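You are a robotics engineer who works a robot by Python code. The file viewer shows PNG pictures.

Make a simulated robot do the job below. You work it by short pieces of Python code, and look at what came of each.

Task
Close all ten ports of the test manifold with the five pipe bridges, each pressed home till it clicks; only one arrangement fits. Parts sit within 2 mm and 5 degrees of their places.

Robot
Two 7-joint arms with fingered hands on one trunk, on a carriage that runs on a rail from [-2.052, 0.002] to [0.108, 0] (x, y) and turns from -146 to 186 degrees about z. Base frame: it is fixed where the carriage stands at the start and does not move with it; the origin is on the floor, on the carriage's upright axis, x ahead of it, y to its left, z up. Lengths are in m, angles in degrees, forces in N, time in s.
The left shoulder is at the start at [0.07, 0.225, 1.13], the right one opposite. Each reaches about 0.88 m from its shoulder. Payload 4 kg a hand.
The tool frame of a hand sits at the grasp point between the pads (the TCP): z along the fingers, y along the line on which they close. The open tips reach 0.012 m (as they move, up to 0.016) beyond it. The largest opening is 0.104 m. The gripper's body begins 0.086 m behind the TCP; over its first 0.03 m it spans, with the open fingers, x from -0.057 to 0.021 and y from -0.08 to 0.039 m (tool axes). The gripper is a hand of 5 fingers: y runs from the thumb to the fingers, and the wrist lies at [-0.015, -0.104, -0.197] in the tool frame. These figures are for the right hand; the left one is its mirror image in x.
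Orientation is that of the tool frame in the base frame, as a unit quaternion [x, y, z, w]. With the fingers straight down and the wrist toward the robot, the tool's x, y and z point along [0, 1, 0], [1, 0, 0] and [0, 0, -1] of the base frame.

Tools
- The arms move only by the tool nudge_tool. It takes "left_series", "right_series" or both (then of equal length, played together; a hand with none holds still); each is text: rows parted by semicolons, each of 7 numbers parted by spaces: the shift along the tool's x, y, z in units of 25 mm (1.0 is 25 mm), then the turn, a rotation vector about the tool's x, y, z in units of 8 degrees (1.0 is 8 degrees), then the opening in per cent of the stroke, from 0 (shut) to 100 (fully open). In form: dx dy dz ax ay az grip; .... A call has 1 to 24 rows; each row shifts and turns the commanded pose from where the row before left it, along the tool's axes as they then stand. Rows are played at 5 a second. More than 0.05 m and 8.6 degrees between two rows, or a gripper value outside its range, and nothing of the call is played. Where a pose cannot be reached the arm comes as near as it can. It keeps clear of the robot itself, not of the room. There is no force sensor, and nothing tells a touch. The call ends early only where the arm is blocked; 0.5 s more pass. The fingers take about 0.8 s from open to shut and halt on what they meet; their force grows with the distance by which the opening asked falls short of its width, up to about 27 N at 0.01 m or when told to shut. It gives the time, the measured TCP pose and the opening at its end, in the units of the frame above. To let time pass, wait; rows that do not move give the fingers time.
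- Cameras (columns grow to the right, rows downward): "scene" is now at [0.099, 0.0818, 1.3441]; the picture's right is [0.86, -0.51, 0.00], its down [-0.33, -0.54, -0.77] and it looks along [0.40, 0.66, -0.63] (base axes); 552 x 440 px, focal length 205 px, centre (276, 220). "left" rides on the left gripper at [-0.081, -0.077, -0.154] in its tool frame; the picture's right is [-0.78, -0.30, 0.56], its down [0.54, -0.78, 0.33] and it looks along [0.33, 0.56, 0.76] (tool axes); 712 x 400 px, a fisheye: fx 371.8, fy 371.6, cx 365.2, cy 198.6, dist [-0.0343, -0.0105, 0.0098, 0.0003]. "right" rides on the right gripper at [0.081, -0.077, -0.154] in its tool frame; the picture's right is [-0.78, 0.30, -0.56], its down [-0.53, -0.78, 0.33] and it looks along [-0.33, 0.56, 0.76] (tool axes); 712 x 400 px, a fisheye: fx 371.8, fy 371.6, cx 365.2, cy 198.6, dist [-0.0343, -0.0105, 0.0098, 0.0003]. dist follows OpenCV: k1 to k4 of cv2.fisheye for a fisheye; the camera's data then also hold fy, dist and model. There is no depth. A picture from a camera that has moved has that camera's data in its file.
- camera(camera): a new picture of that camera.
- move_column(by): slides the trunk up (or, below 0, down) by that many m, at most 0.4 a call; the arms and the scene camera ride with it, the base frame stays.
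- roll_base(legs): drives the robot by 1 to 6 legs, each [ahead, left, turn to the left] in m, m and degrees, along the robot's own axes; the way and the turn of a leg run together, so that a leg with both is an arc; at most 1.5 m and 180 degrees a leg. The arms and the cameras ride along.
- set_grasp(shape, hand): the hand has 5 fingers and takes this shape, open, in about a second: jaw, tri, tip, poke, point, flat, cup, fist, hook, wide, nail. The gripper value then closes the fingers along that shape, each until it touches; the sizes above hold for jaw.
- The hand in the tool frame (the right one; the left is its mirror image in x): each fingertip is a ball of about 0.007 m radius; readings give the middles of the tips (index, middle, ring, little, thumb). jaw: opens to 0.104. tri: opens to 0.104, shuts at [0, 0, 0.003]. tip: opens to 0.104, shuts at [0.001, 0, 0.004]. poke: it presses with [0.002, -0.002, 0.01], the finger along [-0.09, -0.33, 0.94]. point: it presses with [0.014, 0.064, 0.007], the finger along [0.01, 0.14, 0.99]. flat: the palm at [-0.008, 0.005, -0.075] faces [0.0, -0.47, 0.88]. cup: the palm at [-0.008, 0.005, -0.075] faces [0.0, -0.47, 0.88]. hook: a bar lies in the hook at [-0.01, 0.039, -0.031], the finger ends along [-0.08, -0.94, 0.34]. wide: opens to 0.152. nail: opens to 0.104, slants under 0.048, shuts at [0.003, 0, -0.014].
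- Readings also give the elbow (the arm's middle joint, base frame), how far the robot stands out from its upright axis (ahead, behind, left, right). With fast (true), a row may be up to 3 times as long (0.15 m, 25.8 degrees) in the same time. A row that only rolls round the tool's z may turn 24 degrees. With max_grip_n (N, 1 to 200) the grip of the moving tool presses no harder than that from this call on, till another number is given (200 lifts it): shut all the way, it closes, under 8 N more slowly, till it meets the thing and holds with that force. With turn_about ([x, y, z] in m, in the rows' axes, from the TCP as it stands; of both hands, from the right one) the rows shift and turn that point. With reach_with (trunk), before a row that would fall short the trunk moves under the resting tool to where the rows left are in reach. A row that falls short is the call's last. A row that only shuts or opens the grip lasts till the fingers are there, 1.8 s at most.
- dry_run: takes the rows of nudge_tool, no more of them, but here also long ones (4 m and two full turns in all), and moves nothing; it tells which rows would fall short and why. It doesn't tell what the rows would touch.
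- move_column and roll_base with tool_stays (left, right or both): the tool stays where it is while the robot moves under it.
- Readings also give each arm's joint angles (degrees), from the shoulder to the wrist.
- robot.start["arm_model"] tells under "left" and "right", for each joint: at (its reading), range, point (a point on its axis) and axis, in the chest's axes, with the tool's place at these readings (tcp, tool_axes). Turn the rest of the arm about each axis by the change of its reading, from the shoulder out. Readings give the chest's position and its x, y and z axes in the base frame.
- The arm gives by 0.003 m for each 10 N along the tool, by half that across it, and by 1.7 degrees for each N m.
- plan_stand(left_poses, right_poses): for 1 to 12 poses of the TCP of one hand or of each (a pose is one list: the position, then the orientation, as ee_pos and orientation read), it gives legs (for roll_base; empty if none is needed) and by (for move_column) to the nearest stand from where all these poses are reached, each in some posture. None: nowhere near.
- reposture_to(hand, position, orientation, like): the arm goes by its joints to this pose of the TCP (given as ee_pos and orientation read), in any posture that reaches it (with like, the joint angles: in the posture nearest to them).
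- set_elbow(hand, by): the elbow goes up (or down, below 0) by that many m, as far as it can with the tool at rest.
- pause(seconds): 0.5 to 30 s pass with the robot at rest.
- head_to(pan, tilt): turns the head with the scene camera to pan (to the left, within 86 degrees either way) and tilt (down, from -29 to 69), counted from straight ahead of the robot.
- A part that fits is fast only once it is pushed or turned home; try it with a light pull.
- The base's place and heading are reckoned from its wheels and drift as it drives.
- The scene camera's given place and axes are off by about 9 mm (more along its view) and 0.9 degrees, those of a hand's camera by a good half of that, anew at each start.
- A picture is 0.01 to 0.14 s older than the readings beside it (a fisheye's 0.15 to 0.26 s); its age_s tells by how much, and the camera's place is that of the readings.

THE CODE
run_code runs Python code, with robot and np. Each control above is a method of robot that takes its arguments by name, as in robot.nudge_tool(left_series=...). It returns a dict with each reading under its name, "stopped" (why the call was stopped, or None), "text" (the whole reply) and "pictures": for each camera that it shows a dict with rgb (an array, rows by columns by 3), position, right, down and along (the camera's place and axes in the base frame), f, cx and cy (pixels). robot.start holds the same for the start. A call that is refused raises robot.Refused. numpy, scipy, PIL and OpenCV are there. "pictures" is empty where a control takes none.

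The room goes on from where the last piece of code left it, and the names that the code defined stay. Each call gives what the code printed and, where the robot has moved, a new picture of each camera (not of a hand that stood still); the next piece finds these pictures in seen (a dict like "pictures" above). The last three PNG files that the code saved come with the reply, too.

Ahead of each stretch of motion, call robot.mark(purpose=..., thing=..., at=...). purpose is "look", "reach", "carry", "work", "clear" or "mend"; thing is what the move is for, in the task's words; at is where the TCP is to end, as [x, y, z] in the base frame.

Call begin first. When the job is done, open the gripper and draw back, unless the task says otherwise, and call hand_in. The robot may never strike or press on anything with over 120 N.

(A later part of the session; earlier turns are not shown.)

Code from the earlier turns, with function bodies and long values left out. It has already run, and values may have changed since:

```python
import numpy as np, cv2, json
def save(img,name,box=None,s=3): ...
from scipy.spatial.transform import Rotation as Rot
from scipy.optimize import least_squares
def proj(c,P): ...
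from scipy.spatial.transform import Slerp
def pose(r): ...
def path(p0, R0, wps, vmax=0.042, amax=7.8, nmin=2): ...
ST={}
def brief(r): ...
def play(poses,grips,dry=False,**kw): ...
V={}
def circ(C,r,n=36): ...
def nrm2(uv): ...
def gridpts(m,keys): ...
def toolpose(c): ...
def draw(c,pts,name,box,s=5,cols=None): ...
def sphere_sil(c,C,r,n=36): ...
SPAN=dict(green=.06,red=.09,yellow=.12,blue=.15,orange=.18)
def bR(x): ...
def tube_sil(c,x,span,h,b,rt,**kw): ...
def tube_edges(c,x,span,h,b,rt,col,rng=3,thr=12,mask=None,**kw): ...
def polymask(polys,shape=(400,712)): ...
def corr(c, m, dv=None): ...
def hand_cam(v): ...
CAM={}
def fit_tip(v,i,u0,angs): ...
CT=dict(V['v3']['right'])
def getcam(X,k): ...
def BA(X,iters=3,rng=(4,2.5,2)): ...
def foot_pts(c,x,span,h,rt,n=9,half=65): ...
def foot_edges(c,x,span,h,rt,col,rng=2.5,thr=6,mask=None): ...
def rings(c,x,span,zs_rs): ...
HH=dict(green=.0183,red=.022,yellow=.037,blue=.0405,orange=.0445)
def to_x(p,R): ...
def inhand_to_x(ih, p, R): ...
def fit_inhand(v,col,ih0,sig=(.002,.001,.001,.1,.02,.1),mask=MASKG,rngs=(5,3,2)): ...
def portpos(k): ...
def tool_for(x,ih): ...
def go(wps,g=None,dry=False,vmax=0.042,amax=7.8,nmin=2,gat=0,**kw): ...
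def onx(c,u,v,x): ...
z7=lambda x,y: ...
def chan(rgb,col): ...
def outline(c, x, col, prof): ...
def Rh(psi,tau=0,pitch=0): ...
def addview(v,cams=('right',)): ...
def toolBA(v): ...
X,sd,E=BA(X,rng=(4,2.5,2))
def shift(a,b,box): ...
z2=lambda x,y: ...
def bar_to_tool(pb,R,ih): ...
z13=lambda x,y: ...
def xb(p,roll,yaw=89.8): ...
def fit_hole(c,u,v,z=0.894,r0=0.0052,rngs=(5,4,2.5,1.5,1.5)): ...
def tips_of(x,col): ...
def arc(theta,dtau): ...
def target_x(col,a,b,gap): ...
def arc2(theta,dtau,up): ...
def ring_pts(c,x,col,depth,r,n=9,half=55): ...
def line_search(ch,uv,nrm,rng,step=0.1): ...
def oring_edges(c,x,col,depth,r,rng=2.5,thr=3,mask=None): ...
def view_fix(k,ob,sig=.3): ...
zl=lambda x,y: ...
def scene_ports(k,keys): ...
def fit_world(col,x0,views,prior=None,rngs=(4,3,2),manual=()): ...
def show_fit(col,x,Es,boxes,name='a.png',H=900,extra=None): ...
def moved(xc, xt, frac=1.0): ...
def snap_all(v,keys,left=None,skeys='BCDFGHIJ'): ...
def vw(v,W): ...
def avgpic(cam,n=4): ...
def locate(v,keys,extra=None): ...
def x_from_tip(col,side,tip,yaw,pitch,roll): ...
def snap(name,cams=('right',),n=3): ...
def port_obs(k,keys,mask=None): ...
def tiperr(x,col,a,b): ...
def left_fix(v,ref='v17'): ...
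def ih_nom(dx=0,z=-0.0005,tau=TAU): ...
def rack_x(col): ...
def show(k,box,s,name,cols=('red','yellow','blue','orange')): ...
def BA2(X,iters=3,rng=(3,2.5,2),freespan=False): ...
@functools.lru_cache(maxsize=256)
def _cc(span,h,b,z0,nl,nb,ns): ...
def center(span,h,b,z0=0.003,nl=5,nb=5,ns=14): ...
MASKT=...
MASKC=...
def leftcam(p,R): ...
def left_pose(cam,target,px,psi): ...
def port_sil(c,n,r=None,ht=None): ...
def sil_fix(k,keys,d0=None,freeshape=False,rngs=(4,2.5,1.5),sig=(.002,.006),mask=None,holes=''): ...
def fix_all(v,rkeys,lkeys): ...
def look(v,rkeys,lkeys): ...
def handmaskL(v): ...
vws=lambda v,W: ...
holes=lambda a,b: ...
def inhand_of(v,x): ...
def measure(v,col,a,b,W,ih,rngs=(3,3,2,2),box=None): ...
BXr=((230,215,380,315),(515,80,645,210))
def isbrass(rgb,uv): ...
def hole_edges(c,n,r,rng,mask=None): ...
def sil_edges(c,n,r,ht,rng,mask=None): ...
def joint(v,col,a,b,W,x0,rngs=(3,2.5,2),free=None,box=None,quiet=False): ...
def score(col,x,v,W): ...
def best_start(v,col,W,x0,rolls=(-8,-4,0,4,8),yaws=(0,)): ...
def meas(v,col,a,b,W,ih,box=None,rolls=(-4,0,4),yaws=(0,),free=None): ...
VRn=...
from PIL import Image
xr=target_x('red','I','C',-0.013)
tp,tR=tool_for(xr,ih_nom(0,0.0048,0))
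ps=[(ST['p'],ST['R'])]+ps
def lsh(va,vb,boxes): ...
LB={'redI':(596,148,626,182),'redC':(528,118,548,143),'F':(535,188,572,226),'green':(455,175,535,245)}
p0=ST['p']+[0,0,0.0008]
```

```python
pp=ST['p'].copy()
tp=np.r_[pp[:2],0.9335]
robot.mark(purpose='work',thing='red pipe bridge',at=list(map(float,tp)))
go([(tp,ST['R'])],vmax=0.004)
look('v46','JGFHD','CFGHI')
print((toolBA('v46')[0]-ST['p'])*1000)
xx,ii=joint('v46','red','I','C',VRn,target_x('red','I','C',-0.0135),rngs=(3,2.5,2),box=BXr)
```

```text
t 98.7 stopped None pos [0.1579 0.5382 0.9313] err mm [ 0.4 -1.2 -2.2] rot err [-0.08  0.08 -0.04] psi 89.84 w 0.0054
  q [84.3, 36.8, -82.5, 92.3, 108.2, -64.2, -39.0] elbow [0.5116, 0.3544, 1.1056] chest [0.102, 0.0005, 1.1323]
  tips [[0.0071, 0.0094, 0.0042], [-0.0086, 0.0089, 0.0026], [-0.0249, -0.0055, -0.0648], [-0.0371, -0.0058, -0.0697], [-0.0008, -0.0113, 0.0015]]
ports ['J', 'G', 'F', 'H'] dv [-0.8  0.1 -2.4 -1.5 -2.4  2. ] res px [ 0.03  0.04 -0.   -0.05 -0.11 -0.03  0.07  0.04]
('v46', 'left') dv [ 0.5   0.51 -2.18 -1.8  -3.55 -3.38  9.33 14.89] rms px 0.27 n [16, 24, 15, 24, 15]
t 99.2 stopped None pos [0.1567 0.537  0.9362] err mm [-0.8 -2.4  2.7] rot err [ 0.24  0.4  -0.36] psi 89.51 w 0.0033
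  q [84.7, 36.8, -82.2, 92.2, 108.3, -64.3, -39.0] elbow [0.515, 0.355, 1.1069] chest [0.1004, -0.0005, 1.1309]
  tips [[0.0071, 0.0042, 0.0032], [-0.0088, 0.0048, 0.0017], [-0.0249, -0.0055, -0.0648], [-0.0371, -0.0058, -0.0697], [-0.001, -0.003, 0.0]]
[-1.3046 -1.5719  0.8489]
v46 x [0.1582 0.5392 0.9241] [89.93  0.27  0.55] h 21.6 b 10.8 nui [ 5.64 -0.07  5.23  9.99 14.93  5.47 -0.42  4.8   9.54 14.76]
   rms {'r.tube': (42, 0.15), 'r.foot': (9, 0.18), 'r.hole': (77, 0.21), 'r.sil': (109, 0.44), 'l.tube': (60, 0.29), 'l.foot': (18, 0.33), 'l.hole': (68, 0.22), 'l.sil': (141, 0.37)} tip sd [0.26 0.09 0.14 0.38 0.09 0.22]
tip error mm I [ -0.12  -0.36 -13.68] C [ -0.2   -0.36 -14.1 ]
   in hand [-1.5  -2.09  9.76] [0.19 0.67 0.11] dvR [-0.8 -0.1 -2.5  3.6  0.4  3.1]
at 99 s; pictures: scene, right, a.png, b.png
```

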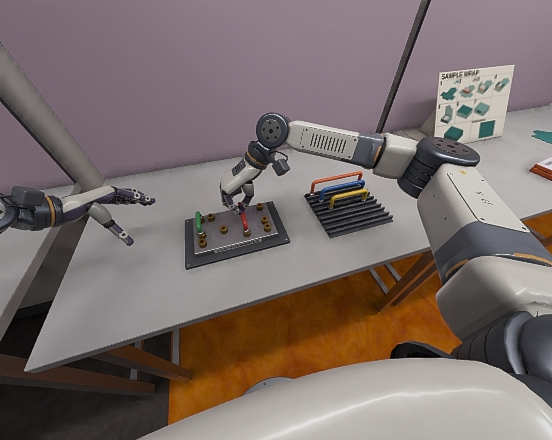

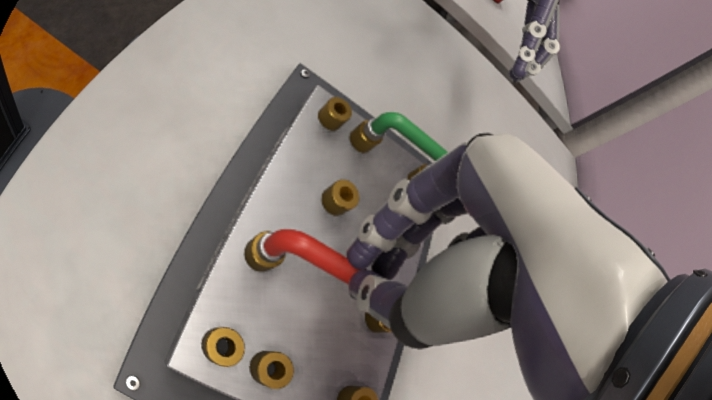

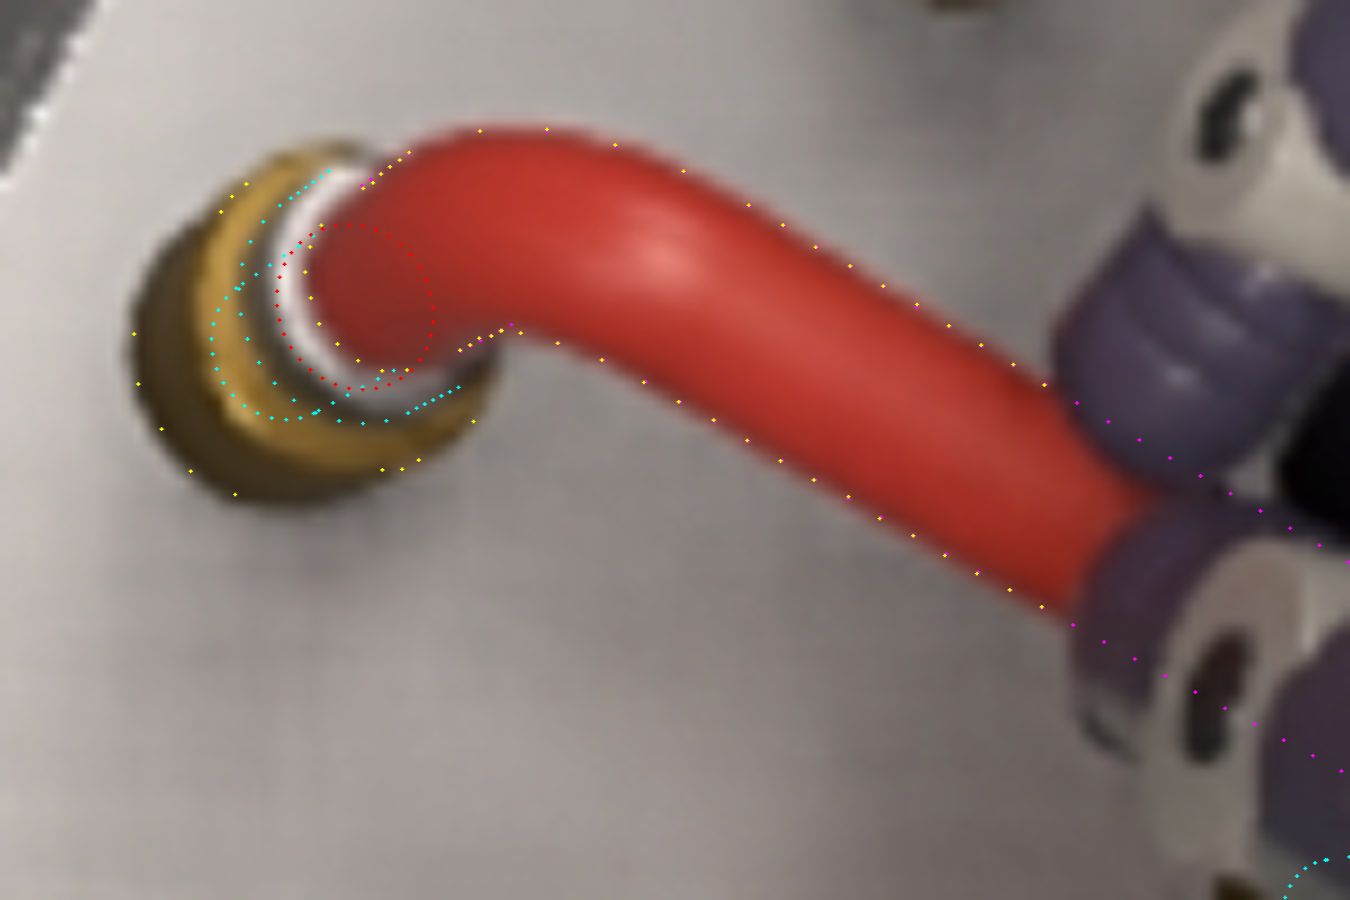

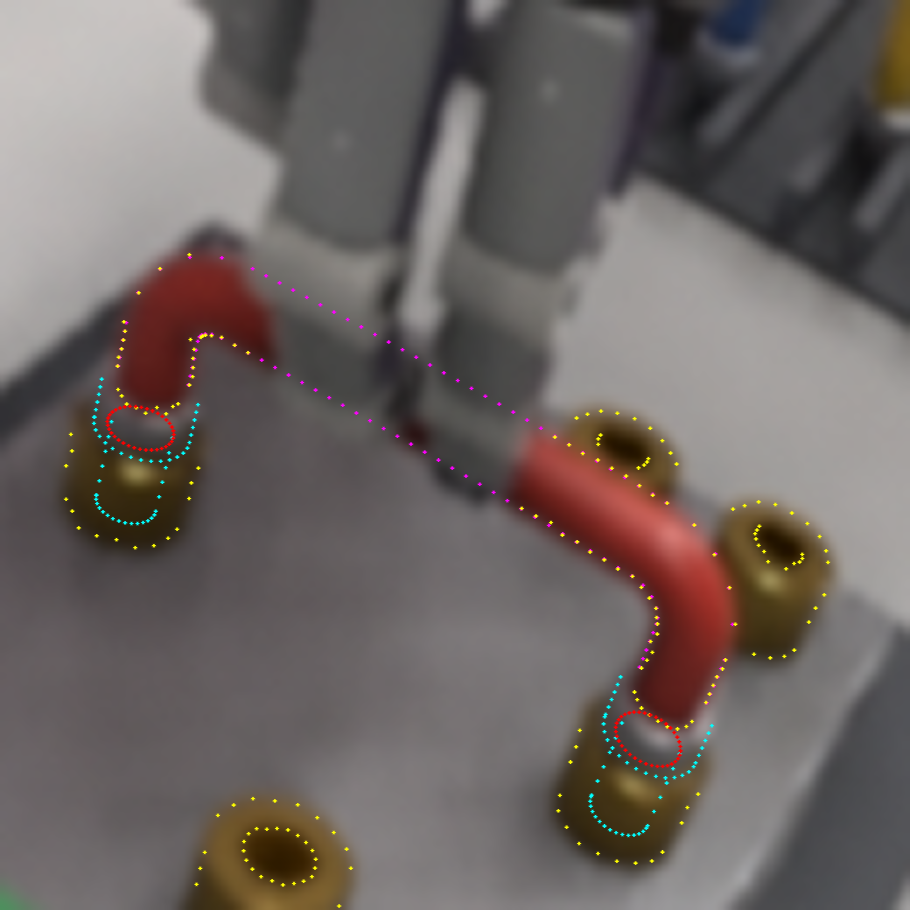

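```python
c=corr(dict(CT,rgb=V['v44']['right']['rgb']),X['m_right'])
tips=np.array(V['v44']['r']['right_fingertips'])
g=[]
for y in np.arange(0.01,0.061,0.01):
    for z in np.arange(-0.06,0.011,0.01): g.append([0.018,y,z])
g=np.array(g)
img=draw(c,[proj(c,tips),proj(c,g)],'a.png',(330,120,500,350),5)
print(tips)
```

```text
[[ 0.0089  0.0176  0.004 ]
 [-0.0077  0.0181  0.0031]
 [-0.0245 -0.0067 -0.0559]
 [-0.036  -0.0076 -0.0618]
 [ 0.0001 -0.0191  0.003 ]]
at 99 s; pictures: a.png
```

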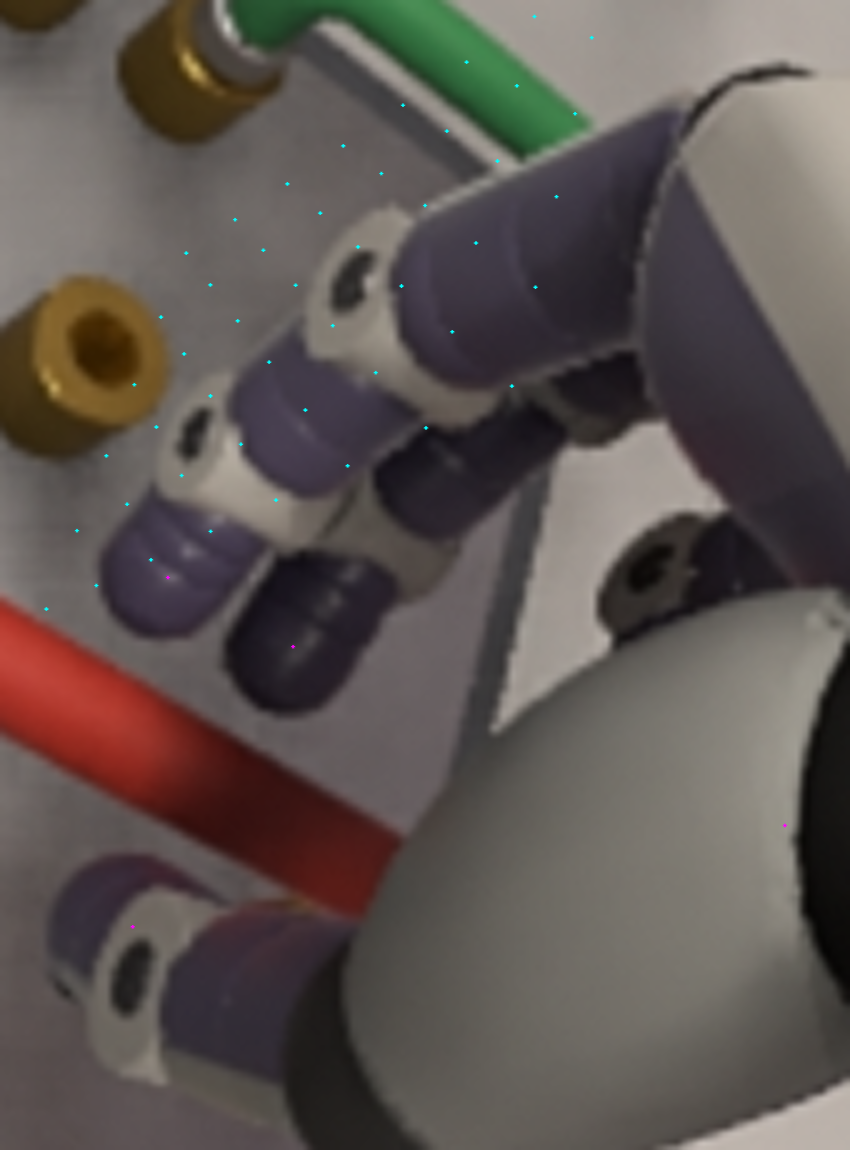

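```python
FREE='BDFGHJ'
TAU2=-10
ihy=ih_nom(0,0.0015,TAU2)
gp,gR=tool_for(rack_x('yellow'),ihy); print(gp,X['b','yellow'])
hov=gp+[0,0,0.030]
R0=ST['R']; sl=Slerp([0,1],Rot.from_matrix([R0,gR]))
wps=[(ST['p']+[0.004,0,0.028],sl(0.03).as_matrix()),(np.array([0.25,0.535,0.985]),sl(0.35).as_matrix()),(np.array([0.44,0.530,0.975]),sl(0.93).as_matrix()),(hov,gR)]
go(wps,g=21,dry=True)
robot.mark(purpose='reach',thing='yellow pipe bridge',at=list(map(float,hov)))
go(wps,g=21)
snap('v47',('right',),n=4); addview('v47'); brief(ST['r'])
show(('v47','right'),(150,100,500,400),4,'a.png',cols=('yellow','blue','orange'));
```

```text
[0.4979 0.5294 0.9133] [ 0.4979  0.5292  0.9117 -0.001   0.0015  0.0093]
14 rows
every row is in reach
right fingertips at the last pose, as now bent (base frame): [[0.491, 0.533, 0.941], [0.507, 0.534, 0.942], [0.523, 0.512, 1.006], [0.535, 0.511, 1.011], [0.499, 0.526, 0.942]]
t 102.7 stopped None pos [0.4982 0.5272 0.9429] err mm [ 0.3 -2.2 -0.4] rot err [-0.24  0.13 -0.16] psi -0.22 w 0.0232
  q [82.6, 87.0, -84.7, 118.6, 58.8, -50.3, 43.4] elbow [0.6636, 0.1067, 1.1295] chest [0.1002, -0.0006, 1.1324]
  tips [[0.0087, 0.0184, 0.0045], [-0.0091, 0.0183, 0.0043], [-0.0254, -0.0078, -0.054], [-0.0367, -0.0077, -0.0613], [0.0001, -0.0177, 0.0028]]
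t 103.2 stopped None pos [0.498  0.5271 0.9428] err mm [ 0.1 -2.3 -0.5] rot err [-0.24  0.13 -0.16] psi -0.22 w 0.0232
  q [82.5, 87.0, -84.7, 118.6, 58.7, -50.3, 43.4] elbow [0.6636, 0.1067, 1.1295] chest [0.1002, -0.0006, 1.1324]
  tips [[0.0087, 0.0184, 0.0045], [-0.0091, 0.0183, 0.0043], [-0.0254, -0.0078, -0.054], [-0.0367, -0.0077, -0.0613], [0.0001, -0.0177, 0.0028]]
at 103 s; pictures: scene, right, a.png
```

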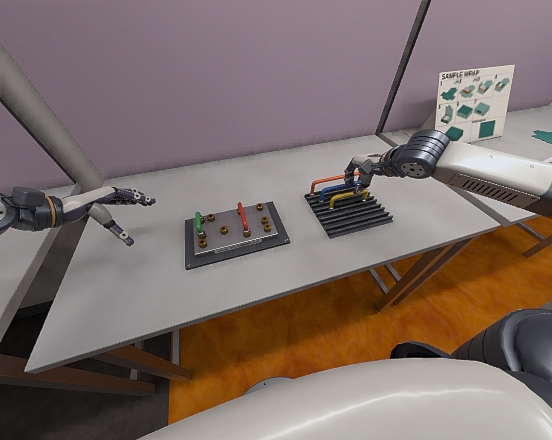

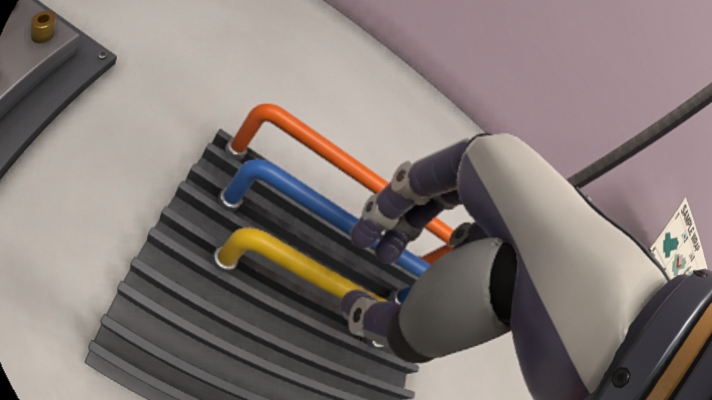

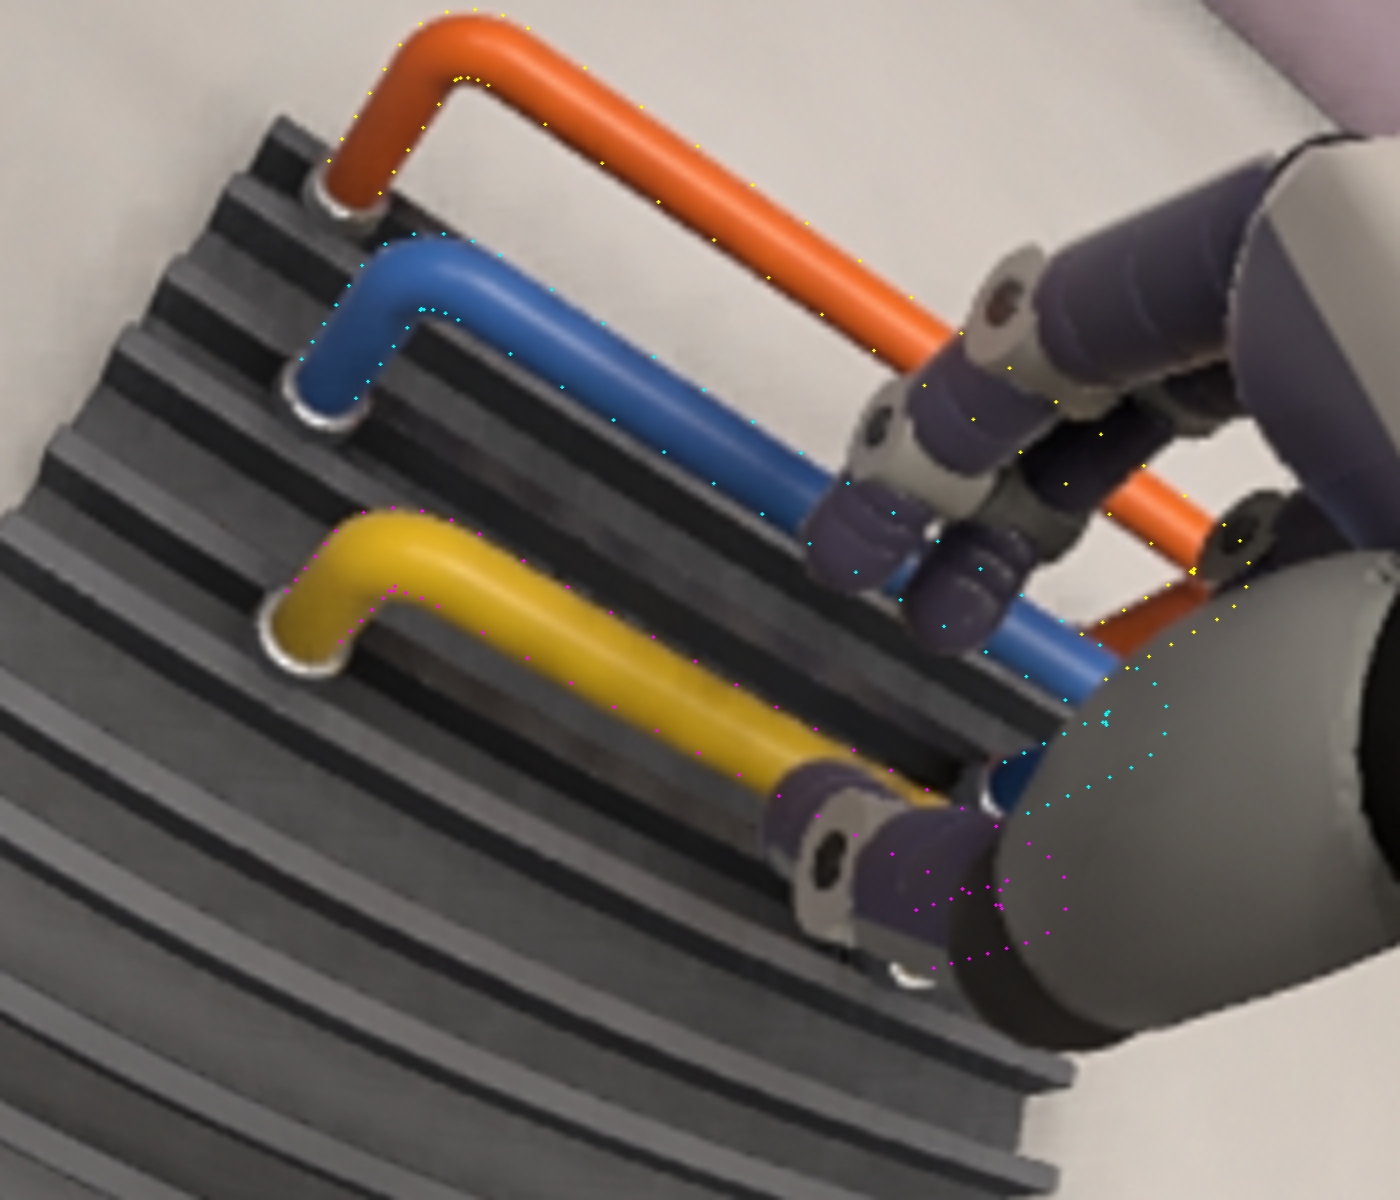

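```python
def rack_fit(v,cols,mask,rngs=(3,2,2),box=(150,100,500,400)):
    k=(v,'right'); n=len(cols); y=np.zeros(6+3*n)
    def bx(col,q):
        x=X['b',col].copy(); x[0]+=q[0]; x[5]+=q[2]; x[1]+=q[1]-q[2]*(HH[col]+.021); return x
    sg=np.r_[[.001]*3,[.004]*3,np.tile([.0004,.0002,.006],n)]; sg[6:9]=[.0008,.0005,.03]
    for rg in rngs:
        c=corr(CAM[k],X['m_right'],y[:6]); E=[]
        for i,col in enumerate(cols):
            x=bx(col,y[6+3*i:9+3*i]); e=tube_edges(c,x,SPAN[col],HH[col],*X['shape'],col,rng=rg,thr=6,mask=mask,ns=40); f_=foot_edges(c,x,SPAN[col],HH[col],X['shape'][1],col,rng=rg,thr=6,mask=mask)
            E.append((e,(f_[0],f_[1],f_[2]&np.repeat([True,False],9))))
        def f(y):
            c=corr(CAM[k],X['m_right'],y[:6]); out=[]
            for i,col in enumerate(cols):
                x=bx(col,y[6+3*i:9+3*i])
                for uv,(tg,nn,ok) in zip((tube_sil(c,x,SPAN[col],HH[col],*X['shape'],ns=40)[0],proj(c,foot_pts(c,x,SPAN[col],HH[col],X['shape'][1])[0])),E[i]):
                    d=np.sum((uv-tg)*nn,1)[ok]/.5; out.append(np.sign(d)*np.sqrt(2*np.log1p(d*d/2)))
            return np.concatenate(out+[y/sg])
        s=least_squares(f,y,x_scale=1e-3,max_nfev=15); y=s.x
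    X['dv',k]=y[:6]; x=bx(cols[0],y[6:9]); p,R=toolBA(v); i=inhand_of(v,x)
    print('dv',(y[:6]*1000).round(1),'bridge',x[:3],np.degrees(x[3:]).round(2),'tool-cmd mm',((p-ST['p'])*1000).round(1),np.degrees(Rot.from_matrix(R@ST['R'].T).as_rotvec()).round(2),'in hand',(i[:3]*1000).round(2),np.degrees(i[3:]).round(2),'cost',round(s.cost,1),len(s.fun))
    c=corr(CAM[k],X['m_right'],y[:6])
    draw(c,[np.concatenate([tube_sil(c,bx(col,y[6+3*j:9+3*j]),SPAN[col],HH[col],*X['shape'],ns=40)[0] for j,col in enumerate(cols)]),np.concatenate([q[0][q[2]] for e in E for q in e])],'a.png',box,4,cols=[(255,0,255),(0,255,255)])
    return x,i
xy47,iy47=rack_fit('v47',('yellow','blue','orange'),MASKT)
```

```text
dv [-0.5 -0.7  1.1 -5.2  1.5 -0.1] bridge [0.4977 0.5283 0.9117] [-0.06  0.09  0.24] tool-cmd mm [-0.7 -3.   0.4] [-0.59  0.23 -0.14] in hand [-0.65 -3.38 31.86] [ 0.16 -0.11 -9.17] cost 63.4 244
at 103 s; pictures: a.png
```

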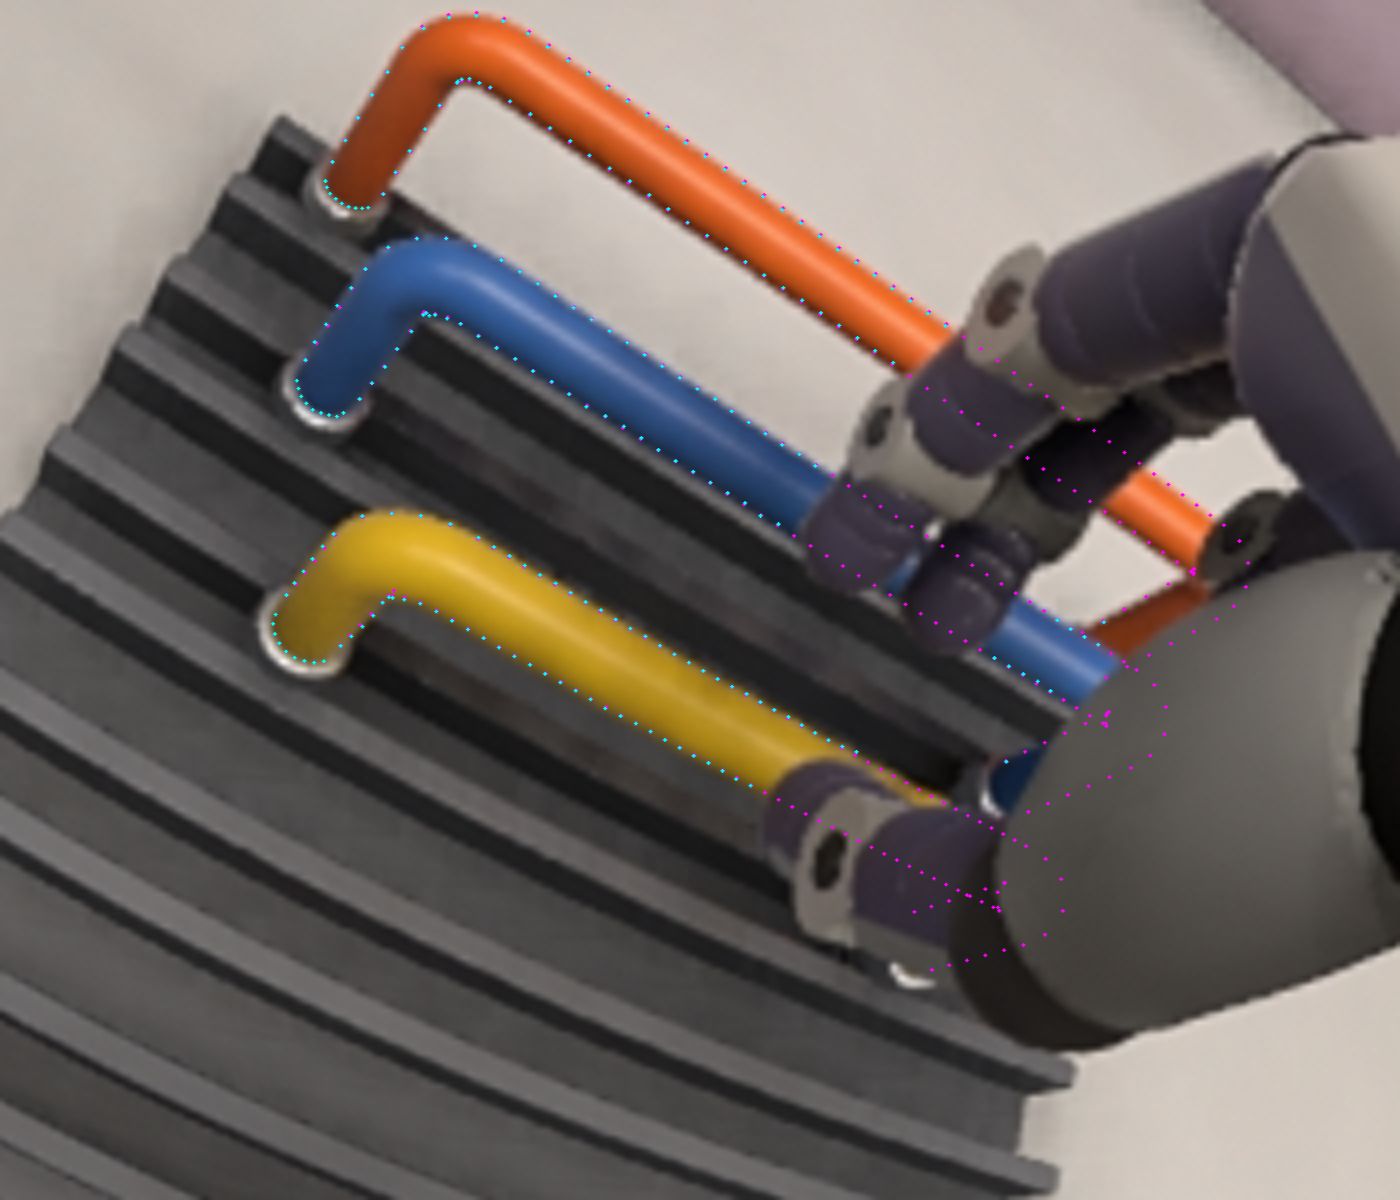

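```python
pa,Ra=toolBA('v47'); tp,tR=tool_for(xy47,ihy)
cp=tp-(pa-ST['p']); print(tp,cp)
robot.mark(purpose='reach',thing='yellow pipe bridge',at=list(map(float,cp)))
go([(np.r_[cp[:2],cp[2]+0.014],ST['R']),(cp,ST['R'])],vmax=0.012)
snap('v48',('right',),n=4); addview('v48'); brief(ST['r'])
xy48,iy48=rack_fit('v48',('yellow','blue','orange'),MASKT,box=(150,80,500,380))
```

```text
[0.4977 0.5285 0.9133] [0.4984 0.5315 0.9128]
t 104.3 stopped None pos [0.4976 0.5293 0.913 ] err mm [-0.8 -2.2  0.2] rot err [-0.24  0.02 -0.17] psi -0.23 w 0.0232
  q [79.1, 86.3, -86.6, 117.6, 53.9, -46.3, 46.5] elbow [0.6628, 0.1135, 1.1262] chest [0.1002, -0.0006, 1.1324]
  tips [[0.0087, 0.0184, 0.0045], [-0.0091, 0.0183, 0.0043], [-0.0254, -0.0078, -0.054], [-0.0367, -0.0077, -0.0613], [0.0001, -0.0177, 0.0028]]
t 104.8 stopped None pos [0.4976 0.5293 0.913 ] err mm [-0.8 -2.2  0.2] rot err [-0.24  0.02 -0.17] psi -0.23 w 0.0232
  q [79.1, 86.3, -86.6, 117.7, 53.9, -46.3, 46.5] elbow [0.6628, 0.1135, 1.1262] chest [0.1002, -0.0006, 1.1324]
  tips [[0.0087, 0.0184, 0.0045], [-0.0091, 0.0183, 0.0043], [-0.0254, -0.0078, -0.054], [-0.0367, -0.0077, -0.0613], [0.0001, -0.0177, 0.0028]]
dv [-0.1 -1.9  0.2  4.1  1.5 -0.4] bridge [0.4974 0.5271 0.9117] [-0.06  0.09  0.98] tool-cmd mm [-0.6 -3.6 -0.5] [-0.03  0.18 -0.18] in hand [ 0.35 -0.94  0.45] [ 0.19 -0.06 -8.99] cost 83.7 228
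at 105 s; pictures: scene, right, a.png
```

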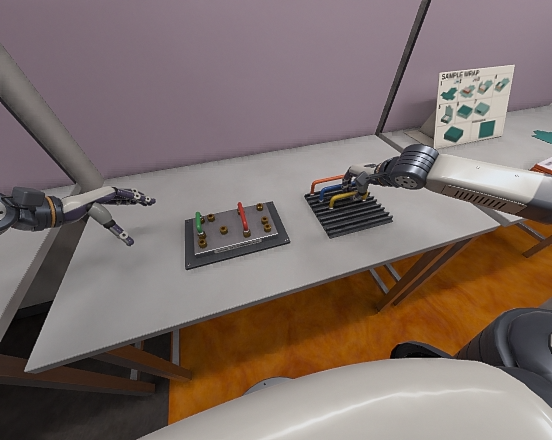

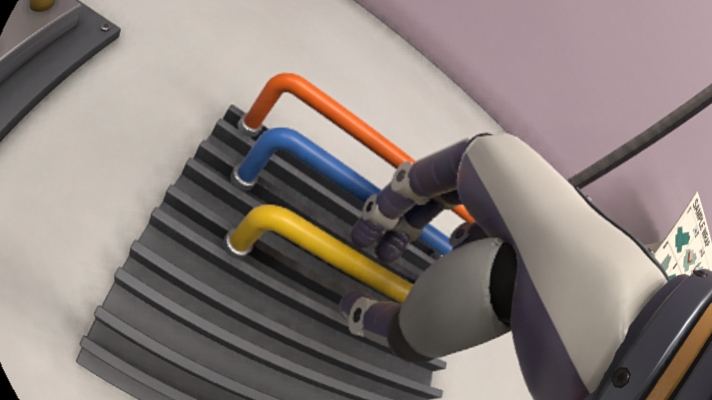

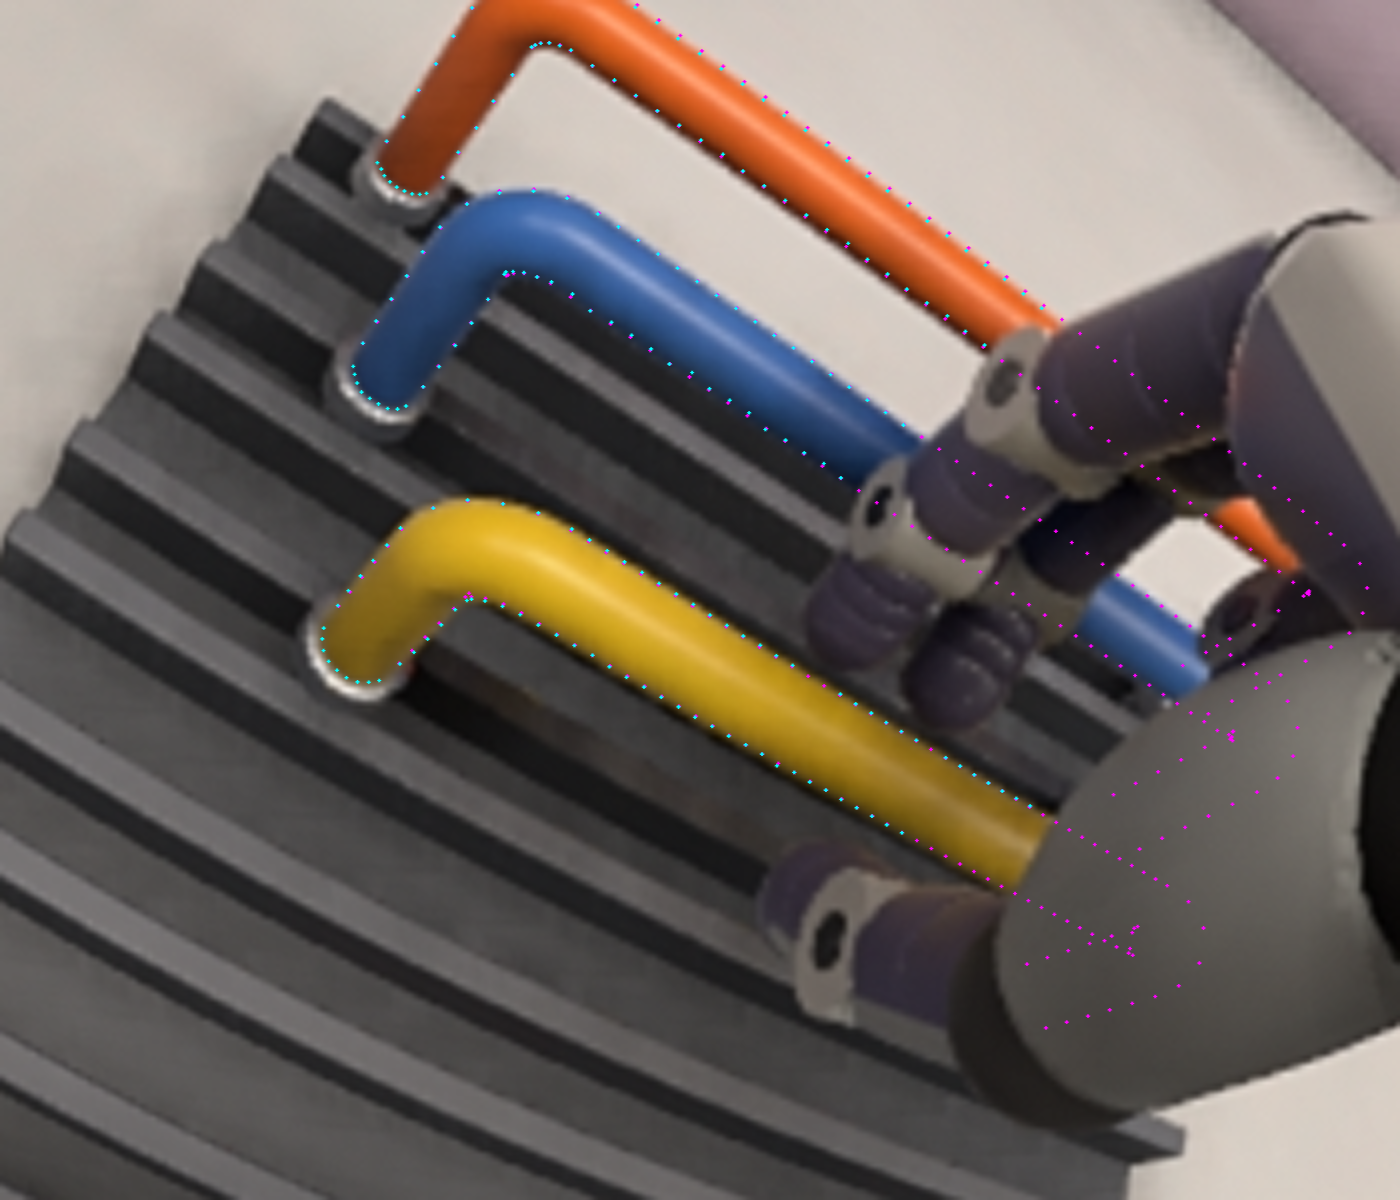

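```python
p0=ST['p']+[0,0,0.0006]
robot.mark(purpose='reach',thing='yellow pipe bridge',at=list(map(float,p0)))
play([(p0,ST['R'])]*2,[21,7],max_grip_n=6)
snap('v49',('right',),n=3); addview('v49'); brief(ST['r'])
ih49,c,img=fit_inhand('v49','yellow',ihy,mask=MASKC); draw(c,img,'a.png',(200,170,440,350),5);
```

```text
t 106.2 stopped None pos [0.4971 0.5287 0.9124] err mm [-1.3 -2.8 -1. ] rot err [-0.24  0.13 -0.16] psi -0.22 w 0.0116
  q [79.2, 86.3, -86.6, 117.7, 54.1, -46.4, 46.4] elbow [0.6628, 0.1135, 1.1262] chest [0.1003, -0.0006, 1.1324]
  tips [[0.0094, 0.0112, 0.0025], [-0.0095, 0.0104, 0.003], [-0.0252, -0.0068, -0.0602], [-0.0358, -0.0066, -0.0655], [0.0004, -0.0132, 0.0017]]
t 106.7 stopped None pos [0.4971 0.5288 0.9125] err mm [-1.3 -2.7 -0.9] rot err [-0.24  0.02 -0.17] psi -0.23 w 0.0109
  q [79.2, 86.3, -86.5, 117.7, 54.1, -46.4, 46.4] elbow [0.6628, 0.1135, 1.1262] chest [0.1003, -0.0005, 1.1324]
  tips [[0.0094, 0.0112, 0.0025], [-0.0094, 0.0102, 0.0051], [-0.0248, -0.0067, -0.0641], [-0.0364, -0.0067, -0.0691], [0.0004, -0.0132, 0.0017]]
inhand mm [ 0.38 -1.68 -0.2 ] deg [-0.24  0.13 -8.79] sd [0.16 0.36 0.71] [0.2  0.37 0.31] n 54 9 cost 8.9
at 107 s; pictures: scene, right, a.png
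```

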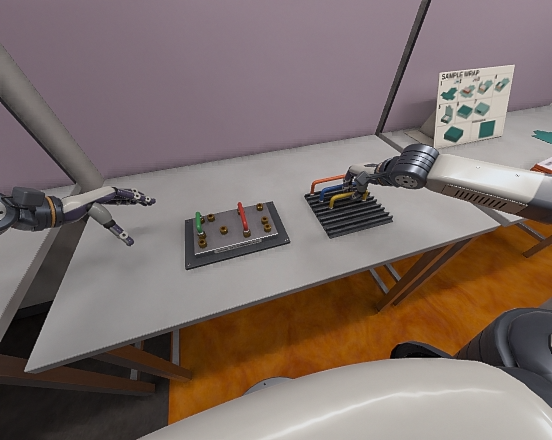

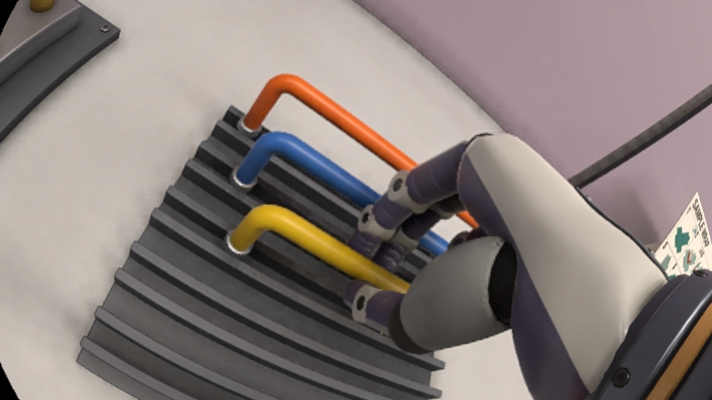

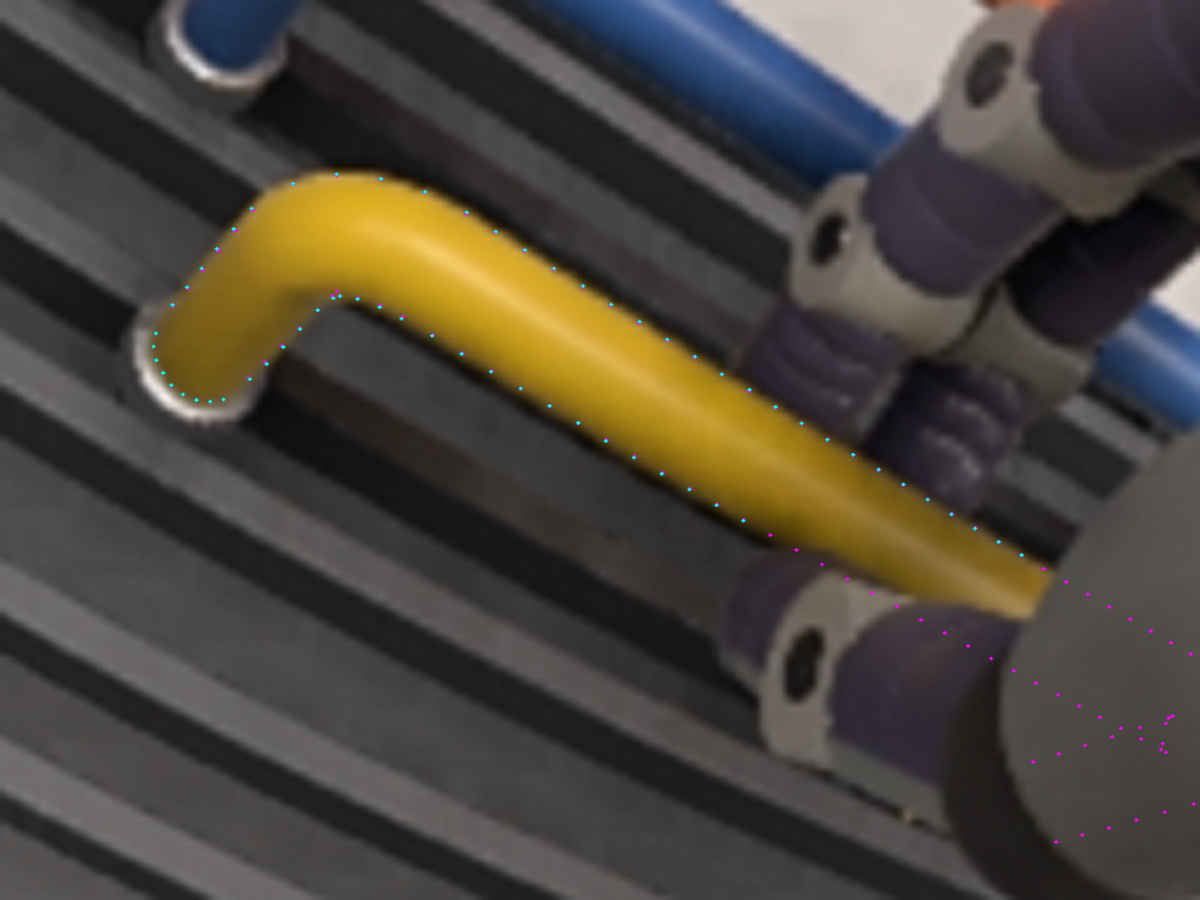

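```python
tp=ST['p']+[0,-0.001,0.025]
robot.mark(purpose='carry',thing='yellow pipe bridge',at=list(map(float,tp)))
go([(tp,ST['R'])],vmax=0.010)
snap('v50',('right',),n=3); addview('v50'); brief(ST['r'])
ih50,c,img=fit_inhand('v50','yellow',ih49,mask=MASKC); draw(c,img,'a.png',(200,170,440,350),5);
```

```text
t 107.9 stopped None pos [0.4994 0.5299 0.9387] err mm [ 1.  -0.6  0.3] rot err [-0.24  0.13 -0.16] psi -0.22 w 0.0109
  q [81.1, 86.7, -84.1, 118.1, 58.1, -49.7, 43.6] elbow [0.6642, 0.1095, 1.1288] chest [0.1003, -0.0005, 1.1324]
  tips [[0.0094, 0.0112, 0.0025], [-0.0094, 0.0102, 0.0051], [-0.0247, -0.0052, -0.0656], [-0.0374, -0.0062, -0.0695], [0.0004, -0.0132, 0.0017]]
t 108.4 stopped None pos [0.4996 0.53   0.9385] err mm [ 1.2 -0.5  0.1] rot err [-0.24  0.13 -0.16] psi -0.22 w 0.0109
  q [81.1, 86.7, -84.1, 118.1, 58.1, -49.6, 43.6] elbow [0.6642, 0.1095, 1.1288] chest [0.1003, -0.0005, 1.1324]
  tips [[0.0094, 0.0112, 0.0025], [-0.0094, 0.0102, 0.0051], [-0.0247, -0.0052, -0.0656], [-0.0374, -0.0062, -0.0695], [0.0004, -0.0132, 0.0017]]
inhand mm [ 0.56 -2.23 -1.26] deg [-0.69  0.9  -9.16] sd [0.16 0.36 0.7 ] [0.2  0.37 0.31] n 53 9 cost 7.2
at 108 s; pictures: scene, right, a.png
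```

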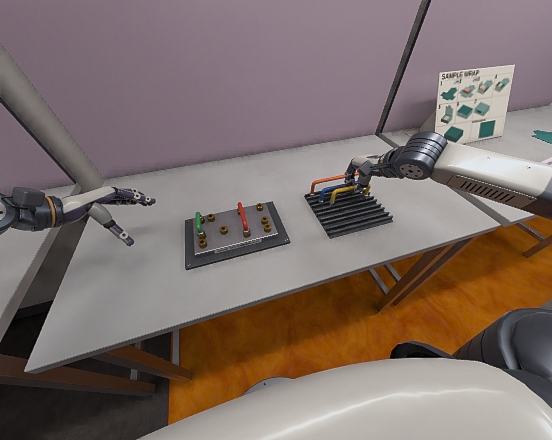

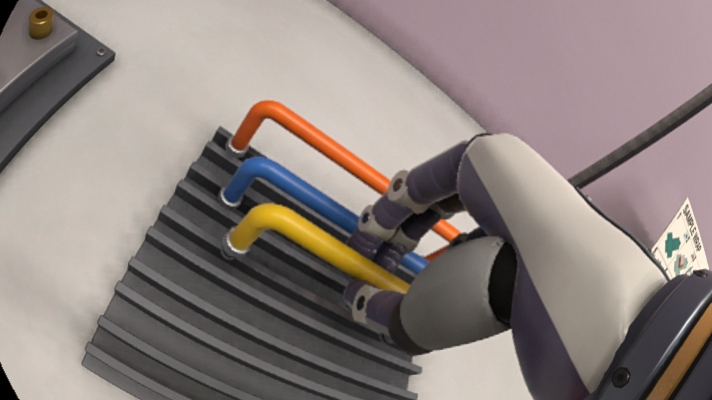

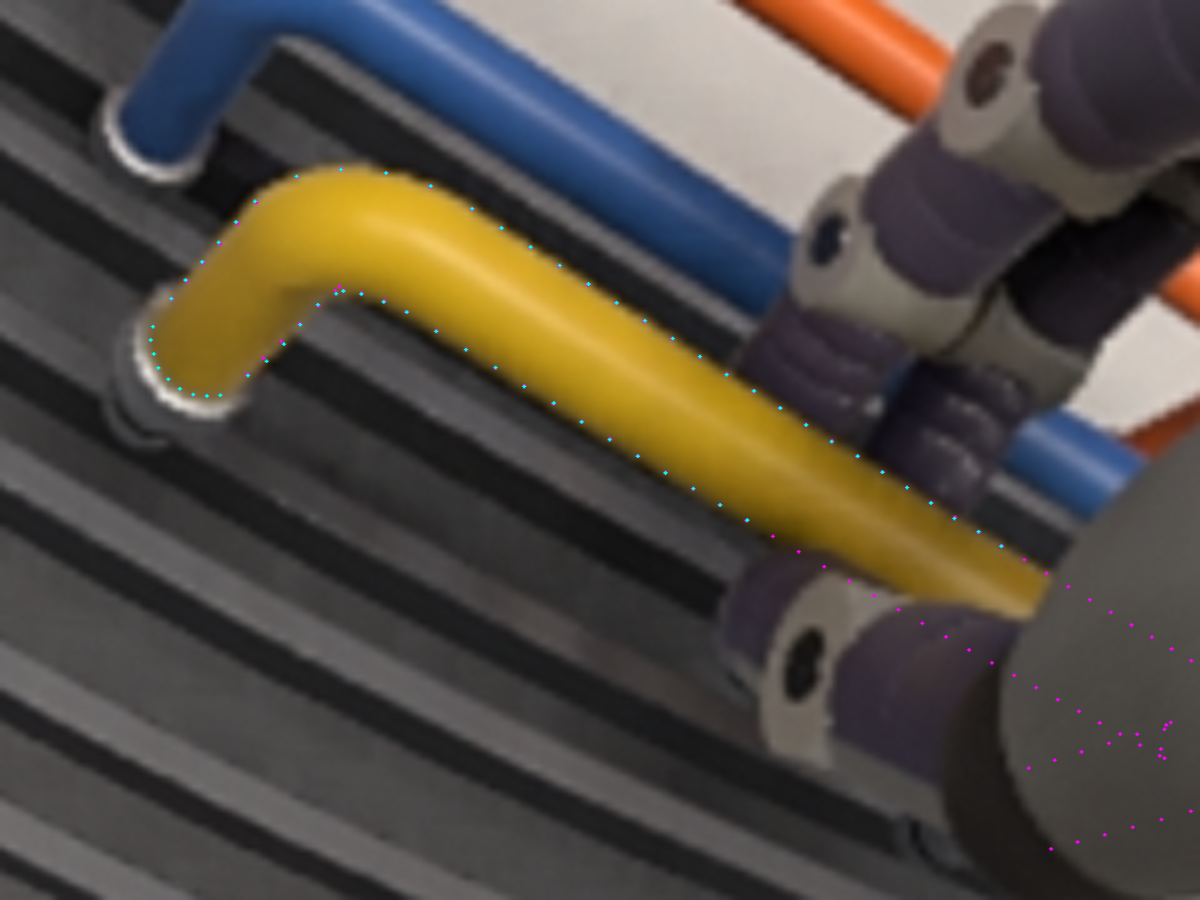

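```python
ihy2=np.r_[0.0005,-0.0016,-0.0002,np.radians([-0.5,0.6,-9.1])]
xt=x_from_tip('yellow',0,portpos('F')+[0,0,0.005],-0.002,np.radians(-1.3),0)
tp,tR=tool_for(xt,ihy2); tp=tp+[0.0005,0.002,0.0003]; print(tp)
wps=[(np.array([0.475,0.530,0.965]),ST['R']),(np.array([0.34,0.528,1.0]),tR),(np.array([0.225,0.527,1.006]),tR),(np.r_[tp[0]+0.012,tp[1],0.996],tR),(np.r_[tp[0]+0.001,tp[1],tp[2]+0.014],tR),(tp,tR)]
go(wps,dry=True,vmax=0.032)
pp=path(ST['p'],ST['R'],wps,0.032)
print(np.array([tips_of(inhand_to_x(ihy2,*q),'yellow')[0] for q in pp]).round(4))
```

```text
[0.1576 0.528  0.9609]
13 rows
every row is in reach
right fingertips at the last pose, as now bent (base frame): [[0.149, 0.538, 0.96], [0.167, 0.538, 0.959], [0.181, 0.512, 1.026], [0.193, 0.51, 1.031], [0.158, 0.514, 0.957]]
[[0.43   0.5301 0.8905]
 [0.41   0.5297 0.9088]
 [0.3813 0.5288 0.9206]
 [0.3486 0.528  0.9297]
 [0.3142 0.5272 0.9361]
 [0.2805 0.5265 0.9398]
 [0.247  0.5261 0.9425]
 [0.2132 0.5257 0.9445]
 [0.1795 0.5255 0.9457]
 [0.1443 0.5258 0.9444]
 [0.1121 0.5265 0.9366]
 [0.0992 0.5265 0.9125]
 [0.0984 0.5265 0.9007]]
at 108 s; pictures: scene
```

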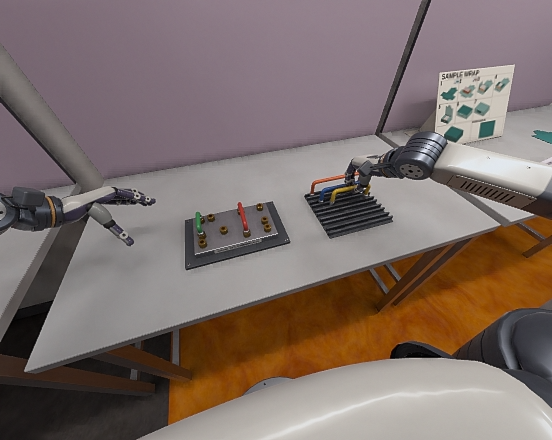

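```python
wps[-1]=(tp+[0,0,0.003],tR)
pp=path(ST['p'],ST['R'],wps,0.031)+[(tp,tR)]
robot.mark(purpose='carry',thing='yellow pipe bridge',at=list(map(float,tp)))
play(pp,[7]*len(pp))
snap('v51',('right','left'),n=4); addview('v51'); brief(ST['r'])
Image.fromarray(V['v51']['left']['rgb']).save('l.png')
save(V['v51']['left']['rgb'],'b.png',(450,40,680,270),5)
```

```text
t 111.7 stopped None pos [0.1579 0.5268 0.9603] err mm [ 0.3 -1.2 -0.6] rot err [0.2  0.1  0.14] psi 0.42 w 0.0108
  q [90.5, 31.9, -89.3, 121.4, 44.7, -91.1, 87.6] elbow [0.486, 0.3683, 1.1372] chest [0.1004, -0.0005, 1.1323]
  tips [[0.0094, 0.0112, 0.0025], [-0.0085, 0.0103, 0.0035], [-0.0247, -0.0052, -0.0656], [-0.0374, -0.0062, -0.0695], [0.0004, -0.0132, 0.0017]]
t 112.2 stopped None pos [0.1578 0.5267 0.9605] err mm [ 0.2 -1.3 -0.4] rot err [0.2  0.1  0.14] psi 0.42 w 0.0108
  q [90.5, 31.9, -89.2, 121.4, 44.7, -91.1, 87.6] elbow [0.486, 0.3683, 1.1372] chest [0.1003, -0.0005, 1.1323]
  tips [[0.0094, 0.0112, 0.0025], [-0.0085, 0.0103, 0.0035], [-0.0247, -0.0052, -0.0656], [-0.0374, -0.0062, -0.0695], [0.0004, -0.0132, 0.0017]]
at 112 s; pictures: scene, right, l.png, b.png
```

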